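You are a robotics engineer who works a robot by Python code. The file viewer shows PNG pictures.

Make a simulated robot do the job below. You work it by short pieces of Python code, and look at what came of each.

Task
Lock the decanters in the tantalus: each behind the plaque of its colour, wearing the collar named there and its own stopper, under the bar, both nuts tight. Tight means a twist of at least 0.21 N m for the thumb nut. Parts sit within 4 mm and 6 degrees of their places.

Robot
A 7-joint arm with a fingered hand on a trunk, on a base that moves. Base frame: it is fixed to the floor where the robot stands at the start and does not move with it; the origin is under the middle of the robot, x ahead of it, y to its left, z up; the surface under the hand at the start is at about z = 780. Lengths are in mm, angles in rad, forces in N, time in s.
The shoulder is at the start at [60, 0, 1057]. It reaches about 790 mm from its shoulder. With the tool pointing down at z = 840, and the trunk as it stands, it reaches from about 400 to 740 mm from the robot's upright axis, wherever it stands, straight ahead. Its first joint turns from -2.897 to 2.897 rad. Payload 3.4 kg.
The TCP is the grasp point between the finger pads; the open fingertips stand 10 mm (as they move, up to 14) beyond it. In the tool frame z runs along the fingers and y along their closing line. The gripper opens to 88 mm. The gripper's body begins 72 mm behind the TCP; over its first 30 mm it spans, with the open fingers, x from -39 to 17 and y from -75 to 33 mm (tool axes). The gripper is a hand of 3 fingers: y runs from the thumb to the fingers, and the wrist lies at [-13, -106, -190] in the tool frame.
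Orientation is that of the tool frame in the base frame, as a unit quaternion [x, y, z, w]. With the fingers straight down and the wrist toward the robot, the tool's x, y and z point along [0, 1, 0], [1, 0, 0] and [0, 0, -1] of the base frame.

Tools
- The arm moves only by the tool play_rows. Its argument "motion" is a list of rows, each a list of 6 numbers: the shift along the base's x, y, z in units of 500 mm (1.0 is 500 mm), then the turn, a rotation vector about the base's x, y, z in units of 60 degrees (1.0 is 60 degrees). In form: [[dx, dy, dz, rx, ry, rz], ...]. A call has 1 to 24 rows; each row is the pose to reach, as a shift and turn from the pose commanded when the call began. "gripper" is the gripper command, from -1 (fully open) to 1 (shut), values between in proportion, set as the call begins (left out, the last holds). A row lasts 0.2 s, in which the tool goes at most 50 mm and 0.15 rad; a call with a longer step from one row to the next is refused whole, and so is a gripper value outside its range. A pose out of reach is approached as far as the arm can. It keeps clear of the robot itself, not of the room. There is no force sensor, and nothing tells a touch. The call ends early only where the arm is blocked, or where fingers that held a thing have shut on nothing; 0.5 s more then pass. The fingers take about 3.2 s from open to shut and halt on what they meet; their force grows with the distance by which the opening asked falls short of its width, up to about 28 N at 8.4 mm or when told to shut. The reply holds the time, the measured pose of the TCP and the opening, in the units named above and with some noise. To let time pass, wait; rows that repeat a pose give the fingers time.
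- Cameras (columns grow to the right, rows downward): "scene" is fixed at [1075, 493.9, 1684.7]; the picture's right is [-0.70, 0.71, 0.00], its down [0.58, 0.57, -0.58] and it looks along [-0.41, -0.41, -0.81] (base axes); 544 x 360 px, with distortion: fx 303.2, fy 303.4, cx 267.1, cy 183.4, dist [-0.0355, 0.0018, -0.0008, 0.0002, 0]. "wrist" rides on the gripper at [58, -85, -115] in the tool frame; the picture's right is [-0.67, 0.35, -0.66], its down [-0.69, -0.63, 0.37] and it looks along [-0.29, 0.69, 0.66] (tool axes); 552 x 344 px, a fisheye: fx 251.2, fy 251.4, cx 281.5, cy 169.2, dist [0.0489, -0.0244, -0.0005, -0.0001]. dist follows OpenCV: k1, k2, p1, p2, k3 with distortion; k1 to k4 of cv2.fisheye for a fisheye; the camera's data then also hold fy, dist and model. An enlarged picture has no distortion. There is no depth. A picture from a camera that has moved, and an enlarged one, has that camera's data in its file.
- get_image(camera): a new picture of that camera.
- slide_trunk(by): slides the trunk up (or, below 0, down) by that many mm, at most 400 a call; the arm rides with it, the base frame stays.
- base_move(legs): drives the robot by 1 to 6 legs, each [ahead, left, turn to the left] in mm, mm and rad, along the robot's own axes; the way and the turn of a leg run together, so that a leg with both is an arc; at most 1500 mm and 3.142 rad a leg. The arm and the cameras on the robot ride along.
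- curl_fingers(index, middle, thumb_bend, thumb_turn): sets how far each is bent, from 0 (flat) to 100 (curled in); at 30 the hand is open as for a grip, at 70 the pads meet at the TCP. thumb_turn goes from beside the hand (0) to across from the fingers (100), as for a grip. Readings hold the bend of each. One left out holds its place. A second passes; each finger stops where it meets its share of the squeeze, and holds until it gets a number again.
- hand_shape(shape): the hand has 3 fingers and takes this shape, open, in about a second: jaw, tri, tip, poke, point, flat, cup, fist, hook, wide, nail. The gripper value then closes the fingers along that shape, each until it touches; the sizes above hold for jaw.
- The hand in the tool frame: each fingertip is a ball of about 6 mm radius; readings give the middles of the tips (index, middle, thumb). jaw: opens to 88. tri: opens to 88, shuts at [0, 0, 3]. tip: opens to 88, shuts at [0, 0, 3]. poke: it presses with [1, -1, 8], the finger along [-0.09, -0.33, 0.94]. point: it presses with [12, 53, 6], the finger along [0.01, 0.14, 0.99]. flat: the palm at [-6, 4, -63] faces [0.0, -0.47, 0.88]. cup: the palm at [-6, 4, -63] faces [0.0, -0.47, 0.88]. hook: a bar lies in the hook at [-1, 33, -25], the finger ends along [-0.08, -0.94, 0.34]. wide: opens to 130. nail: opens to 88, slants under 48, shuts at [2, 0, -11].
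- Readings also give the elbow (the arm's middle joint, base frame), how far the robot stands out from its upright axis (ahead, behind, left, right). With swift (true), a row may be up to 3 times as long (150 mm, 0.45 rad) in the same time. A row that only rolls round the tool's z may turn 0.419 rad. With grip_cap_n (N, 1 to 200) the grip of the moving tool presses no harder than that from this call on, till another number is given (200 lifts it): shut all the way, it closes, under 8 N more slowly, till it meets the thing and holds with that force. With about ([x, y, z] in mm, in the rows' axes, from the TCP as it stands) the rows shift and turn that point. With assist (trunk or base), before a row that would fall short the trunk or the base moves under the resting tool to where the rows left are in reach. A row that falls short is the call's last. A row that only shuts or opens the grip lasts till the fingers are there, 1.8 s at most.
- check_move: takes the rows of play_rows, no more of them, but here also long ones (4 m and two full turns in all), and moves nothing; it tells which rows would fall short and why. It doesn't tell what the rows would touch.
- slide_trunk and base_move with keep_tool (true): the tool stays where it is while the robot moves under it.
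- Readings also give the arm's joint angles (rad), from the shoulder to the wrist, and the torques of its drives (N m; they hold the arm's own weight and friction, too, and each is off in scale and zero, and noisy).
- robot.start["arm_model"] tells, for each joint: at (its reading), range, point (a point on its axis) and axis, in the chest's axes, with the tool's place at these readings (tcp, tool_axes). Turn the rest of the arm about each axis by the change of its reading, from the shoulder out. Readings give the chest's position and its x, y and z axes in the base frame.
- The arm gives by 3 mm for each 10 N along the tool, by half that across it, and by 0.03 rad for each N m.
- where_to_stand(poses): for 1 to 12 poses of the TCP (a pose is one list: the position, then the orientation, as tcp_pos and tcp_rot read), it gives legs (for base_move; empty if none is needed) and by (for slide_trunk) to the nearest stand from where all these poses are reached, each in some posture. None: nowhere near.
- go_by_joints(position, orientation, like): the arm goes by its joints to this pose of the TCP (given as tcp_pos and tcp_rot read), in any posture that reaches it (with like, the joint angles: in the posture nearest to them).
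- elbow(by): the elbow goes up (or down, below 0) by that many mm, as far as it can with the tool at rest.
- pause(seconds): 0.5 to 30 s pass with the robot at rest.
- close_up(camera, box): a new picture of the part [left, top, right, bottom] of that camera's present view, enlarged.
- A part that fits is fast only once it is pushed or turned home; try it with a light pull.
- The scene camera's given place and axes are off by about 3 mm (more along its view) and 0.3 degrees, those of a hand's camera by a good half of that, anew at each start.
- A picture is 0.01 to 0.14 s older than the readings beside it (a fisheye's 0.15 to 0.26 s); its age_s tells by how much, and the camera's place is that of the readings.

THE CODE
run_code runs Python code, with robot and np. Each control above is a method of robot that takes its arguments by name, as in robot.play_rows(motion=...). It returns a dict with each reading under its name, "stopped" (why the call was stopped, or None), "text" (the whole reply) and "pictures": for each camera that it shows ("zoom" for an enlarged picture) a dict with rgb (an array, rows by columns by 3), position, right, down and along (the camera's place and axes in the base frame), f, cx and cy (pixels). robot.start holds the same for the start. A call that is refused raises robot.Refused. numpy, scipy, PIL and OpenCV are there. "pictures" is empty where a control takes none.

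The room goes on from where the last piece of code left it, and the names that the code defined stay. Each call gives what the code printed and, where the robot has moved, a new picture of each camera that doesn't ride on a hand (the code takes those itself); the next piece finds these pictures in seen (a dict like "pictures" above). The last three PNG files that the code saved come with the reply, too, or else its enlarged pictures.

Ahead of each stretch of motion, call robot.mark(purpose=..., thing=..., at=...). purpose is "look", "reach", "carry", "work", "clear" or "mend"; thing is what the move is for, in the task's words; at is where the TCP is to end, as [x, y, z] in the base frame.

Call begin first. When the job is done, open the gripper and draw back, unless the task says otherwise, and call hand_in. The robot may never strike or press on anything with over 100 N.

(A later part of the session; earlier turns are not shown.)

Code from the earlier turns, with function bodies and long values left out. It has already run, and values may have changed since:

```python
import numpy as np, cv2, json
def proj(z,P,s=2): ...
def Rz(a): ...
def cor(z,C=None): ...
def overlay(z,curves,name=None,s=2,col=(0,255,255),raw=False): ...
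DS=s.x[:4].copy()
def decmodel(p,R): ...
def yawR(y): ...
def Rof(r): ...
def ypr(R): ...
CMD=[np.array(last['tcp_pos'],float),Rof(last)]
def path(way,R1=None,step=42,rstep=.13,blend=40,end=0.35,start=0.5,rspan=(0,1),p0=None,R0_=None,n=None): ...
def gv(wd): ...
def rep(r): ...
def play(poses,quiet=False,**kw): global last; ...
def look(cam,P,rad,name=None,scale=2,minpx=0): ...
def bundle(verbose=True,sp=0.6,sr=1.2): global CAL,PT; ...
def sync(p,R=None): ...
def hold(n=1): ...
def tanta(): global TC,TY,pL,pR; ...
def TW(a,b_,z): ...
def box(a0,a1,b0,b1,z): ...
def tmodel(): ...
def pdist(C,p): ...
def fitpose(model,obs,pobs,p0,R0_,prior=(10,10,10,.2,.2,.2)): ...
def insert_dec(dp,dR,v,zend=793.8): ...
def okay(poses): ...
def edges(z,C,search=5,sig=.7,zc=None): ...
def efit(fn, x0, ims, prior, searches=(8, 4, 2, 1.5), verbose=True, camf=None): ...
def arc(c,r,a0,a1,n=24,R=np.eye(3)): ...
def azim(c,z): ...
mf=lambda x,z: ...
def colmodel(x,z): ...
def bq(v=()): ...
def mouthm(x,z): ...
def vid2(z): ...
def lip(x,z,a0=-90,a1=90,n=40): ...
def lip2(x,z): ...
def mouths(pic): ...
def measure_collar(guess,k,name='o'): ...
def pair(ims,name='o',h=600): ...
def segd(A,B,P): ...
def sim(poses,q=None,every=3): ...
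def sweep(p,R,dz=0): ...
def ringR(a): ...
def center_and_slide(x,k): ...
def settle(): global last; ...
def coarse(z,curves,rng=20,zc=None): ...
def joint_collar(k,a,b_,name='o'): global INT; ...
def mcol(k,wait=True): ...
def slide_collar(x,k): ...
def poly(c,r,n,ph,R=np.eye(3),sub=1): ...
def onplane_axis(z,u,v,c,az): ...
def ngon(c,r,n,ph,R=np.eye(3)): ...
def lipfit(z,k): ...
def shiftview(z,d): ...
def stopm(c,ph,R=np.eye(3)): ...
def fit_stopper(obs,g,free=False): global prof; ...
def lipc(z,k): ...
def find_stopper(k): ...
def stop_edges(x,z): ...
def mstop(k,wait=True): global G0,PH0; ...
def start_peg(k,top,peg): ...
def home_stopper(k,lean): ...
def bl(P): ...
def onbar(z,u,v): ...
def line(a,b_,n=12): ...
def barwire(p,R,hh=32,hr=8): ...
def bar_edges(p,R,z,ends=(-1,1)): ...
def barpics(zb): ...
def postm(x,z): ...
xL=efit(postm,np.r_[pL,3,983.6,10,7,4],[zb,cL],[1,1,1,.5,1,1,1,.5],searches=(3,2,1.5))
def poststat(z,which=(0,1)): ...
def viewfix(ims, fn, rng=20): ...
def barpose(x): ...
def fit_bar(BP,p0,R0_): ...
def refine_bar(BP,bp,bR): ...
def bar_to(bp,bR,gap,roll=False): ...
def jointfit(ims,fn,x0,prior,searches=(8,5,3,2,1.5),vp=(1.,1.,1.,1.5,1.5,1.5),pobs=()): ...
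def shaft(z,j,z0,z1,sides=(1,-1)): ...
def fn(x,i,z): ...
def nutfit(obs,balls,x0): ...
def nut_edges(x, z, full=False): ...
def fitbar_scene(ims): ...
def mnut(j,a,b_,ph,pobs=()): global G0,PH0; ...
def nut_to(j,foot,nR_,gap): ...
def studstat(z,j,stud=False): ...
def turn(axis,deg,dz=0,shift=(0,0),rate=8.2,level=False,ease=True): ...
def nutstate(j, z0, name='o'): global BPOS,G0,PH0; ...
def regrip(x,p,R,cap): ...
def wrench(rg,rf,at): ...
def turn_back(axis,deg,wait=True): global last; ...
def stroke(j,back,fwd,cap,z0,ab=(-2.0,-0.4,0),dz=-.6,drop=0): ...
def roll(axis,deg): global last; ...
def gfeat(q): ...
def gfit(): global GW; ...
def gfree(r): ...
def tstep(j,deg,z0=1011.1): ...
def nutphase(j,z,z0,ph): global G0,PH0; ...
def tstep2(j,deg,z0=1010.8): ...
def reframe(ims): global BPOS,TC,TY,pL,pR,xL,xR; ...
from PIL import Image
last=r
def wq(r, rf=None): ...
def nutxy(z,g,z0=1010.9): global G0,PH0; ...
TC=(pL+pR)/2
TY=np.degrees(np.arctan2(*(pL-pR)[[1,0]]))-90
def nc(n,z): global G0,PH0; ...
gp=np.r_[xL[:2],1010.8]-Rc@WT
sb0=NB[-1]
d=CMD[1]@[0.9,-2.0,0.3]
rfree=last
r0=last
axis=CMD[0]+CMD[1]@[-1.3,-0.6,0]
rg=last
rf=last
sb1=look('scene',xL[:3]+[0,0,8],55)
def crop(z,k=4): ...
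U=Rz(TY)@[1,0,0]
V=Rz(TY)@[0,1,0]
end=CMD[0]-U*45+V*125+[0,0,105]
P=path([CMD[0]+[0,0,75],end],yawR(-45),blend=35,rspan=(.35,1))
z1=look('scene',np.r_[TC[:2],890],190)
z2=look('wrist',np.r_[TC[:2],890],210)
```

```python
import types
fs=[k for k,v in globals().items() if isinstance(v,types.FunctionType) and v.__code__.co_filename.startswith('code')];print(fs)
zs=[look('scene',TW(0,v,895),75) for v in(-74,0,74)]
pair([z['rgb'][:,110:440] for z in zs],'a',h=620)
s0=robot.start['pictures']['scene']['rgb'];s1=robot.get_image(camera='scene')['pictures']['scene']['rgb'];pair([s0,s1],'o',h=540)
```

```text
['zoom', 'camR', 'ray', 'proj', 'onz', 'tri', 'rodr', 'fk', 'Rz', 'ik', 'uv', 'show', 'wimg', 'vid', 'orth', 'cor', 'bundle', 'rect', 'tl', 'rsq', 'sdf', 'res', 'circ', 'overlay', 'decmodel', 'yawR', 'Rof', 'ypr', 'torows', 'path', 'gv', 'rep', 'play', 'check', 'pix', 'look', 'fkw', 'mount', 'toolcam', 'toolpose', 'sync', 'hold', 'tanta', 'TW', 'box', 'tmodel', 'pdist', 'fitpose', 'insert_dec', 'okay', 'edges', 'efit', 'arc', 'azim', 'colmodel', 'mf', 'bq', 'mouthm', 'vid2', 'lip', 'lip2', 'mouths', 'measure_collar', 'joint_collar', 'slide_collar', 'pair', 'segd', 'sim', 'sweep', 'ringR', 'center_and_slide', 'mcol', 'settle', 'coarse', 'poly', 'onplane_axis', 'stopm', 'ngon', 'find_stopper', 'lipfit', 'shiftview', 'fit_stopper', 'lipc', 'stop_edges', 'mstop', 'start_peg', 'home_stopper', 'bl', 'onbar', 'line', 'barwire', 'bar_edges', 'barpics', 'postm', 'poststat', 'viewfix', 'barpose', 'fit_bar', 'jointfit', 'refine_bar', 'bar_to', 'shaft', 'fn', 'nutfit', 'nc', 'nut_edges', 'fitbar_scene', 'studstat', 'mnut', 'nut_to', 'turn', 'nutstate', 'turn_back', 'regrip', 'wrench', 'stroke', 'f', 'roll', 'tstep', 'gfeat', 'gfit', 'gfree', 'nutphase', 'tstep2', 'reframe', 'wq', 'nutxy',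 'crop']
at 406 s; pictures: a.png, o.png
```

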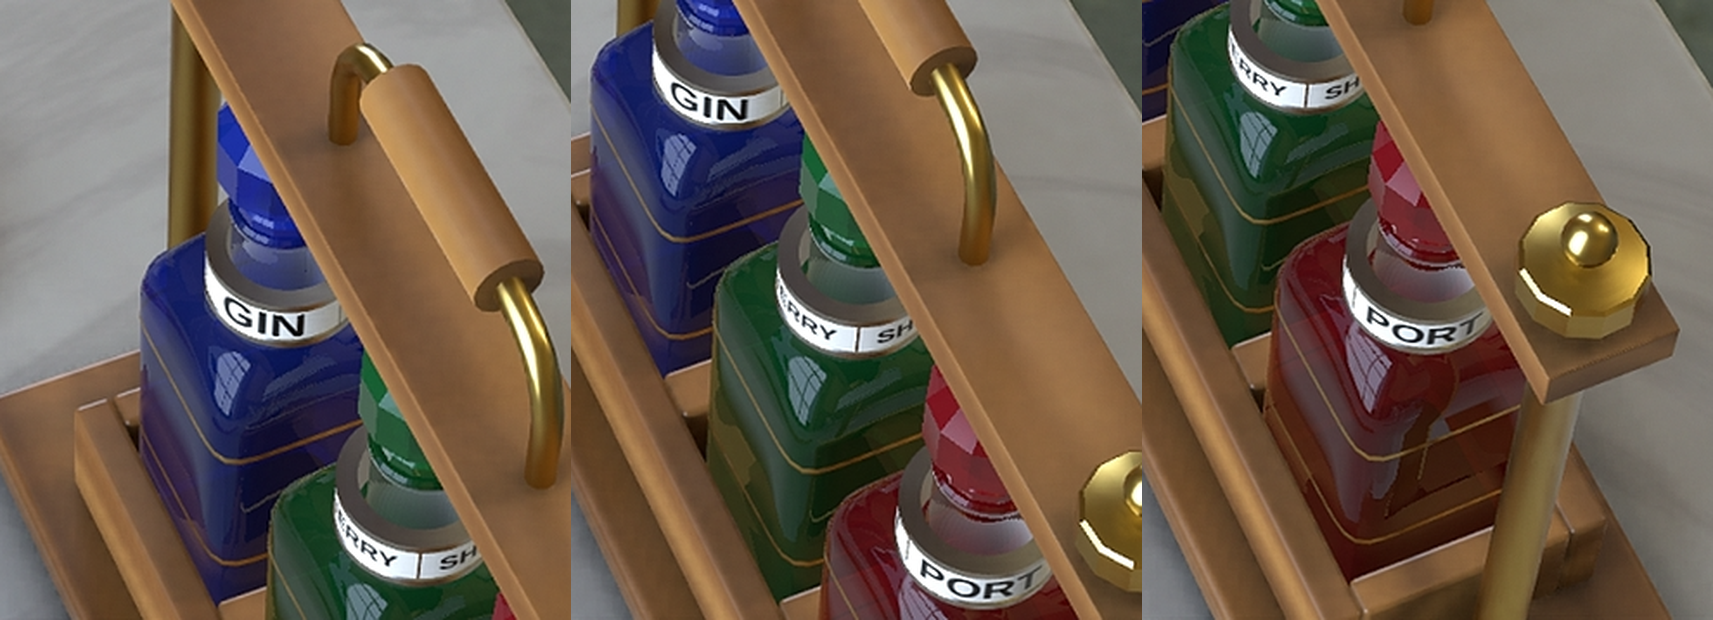

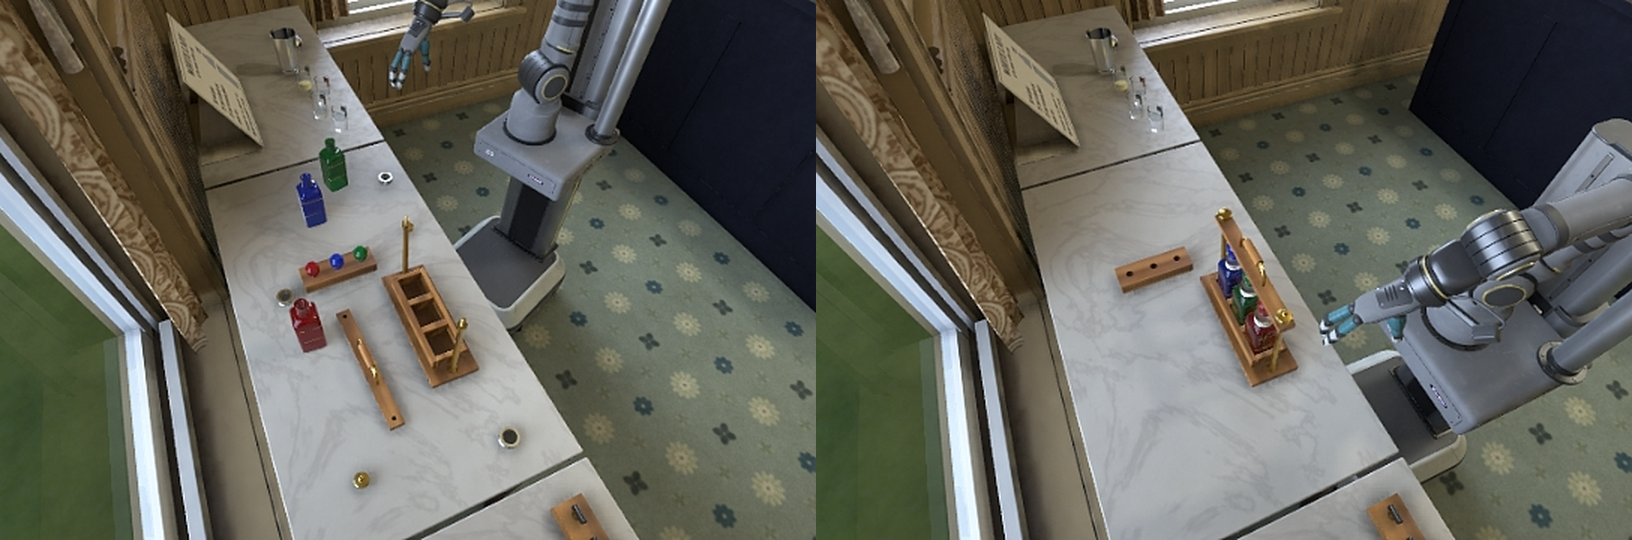

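```python
print(DS)
ims=[]
for z,v in zip(zs,(-74,0,74)):
    c=TW(0,v,793.8);hw=DS[0]
    def dm(y,zz):
        R=Rz(TY+y[2]);p=c+Rz(TY)@[y[0],y[1],0];o=[]
        for h in DS[2:4]:
            if h<60: continue
            o+=[line([hw,-hw+9,h],[hw,hw-9,h],14)@R.T+p,line([hw-9,hw,h],[-2,hw,h],14)@R.T+p]
        return o
    ims.append(overlay(z,decmodel(c,Rz(TY)),s=3)[:,330:1320])
pair(ims,'a',h=700)
```

```text
[56.41  8.5  45.56 90.66]
at 406 s; pictures: a.png
```

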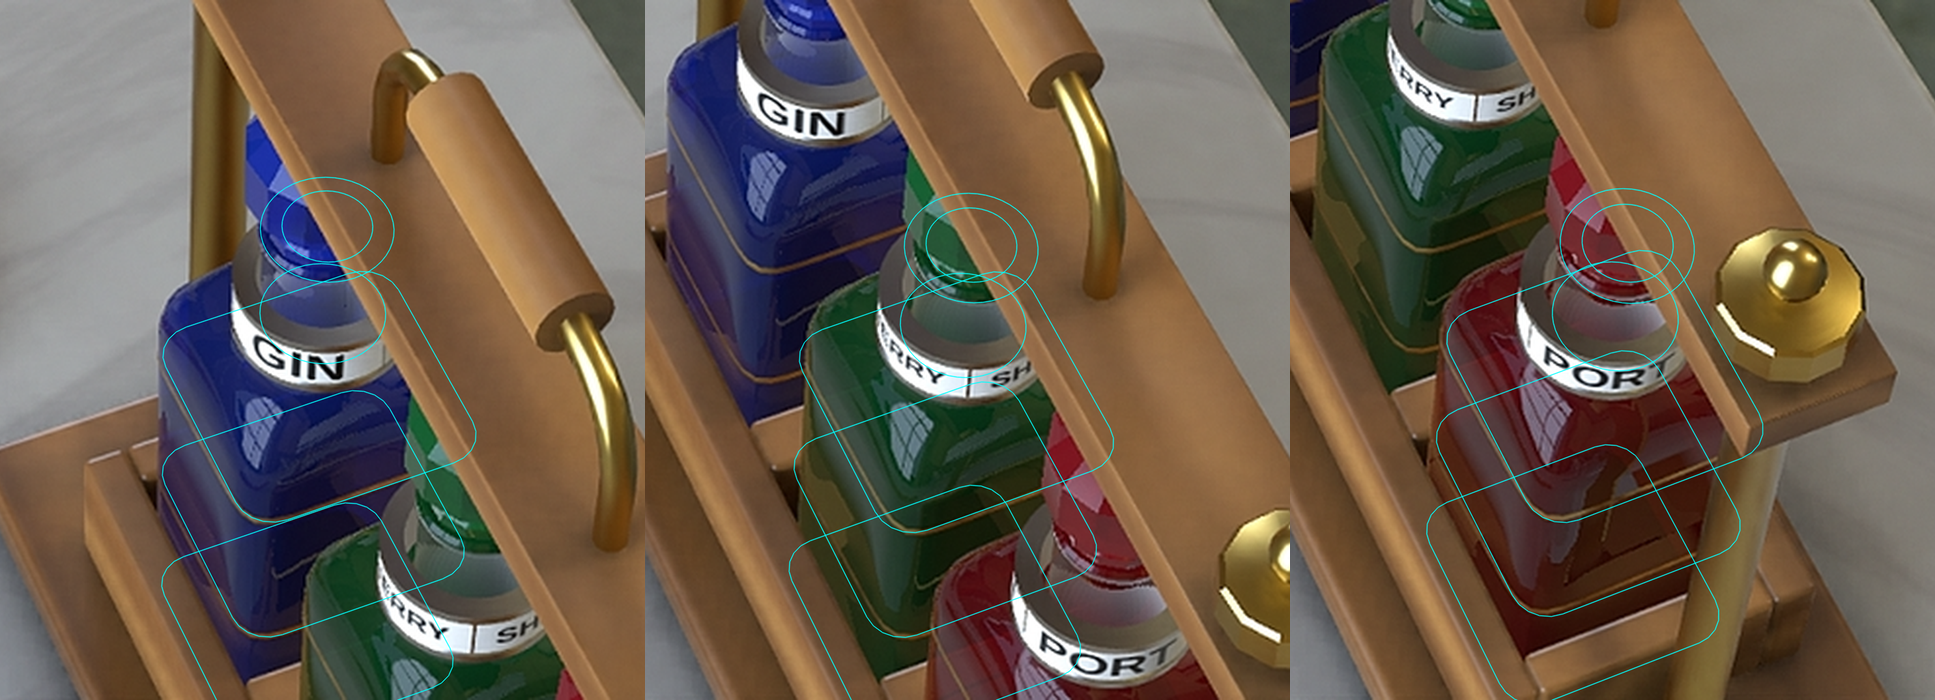

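Request:
hand_in()

```text
Handed in.
```

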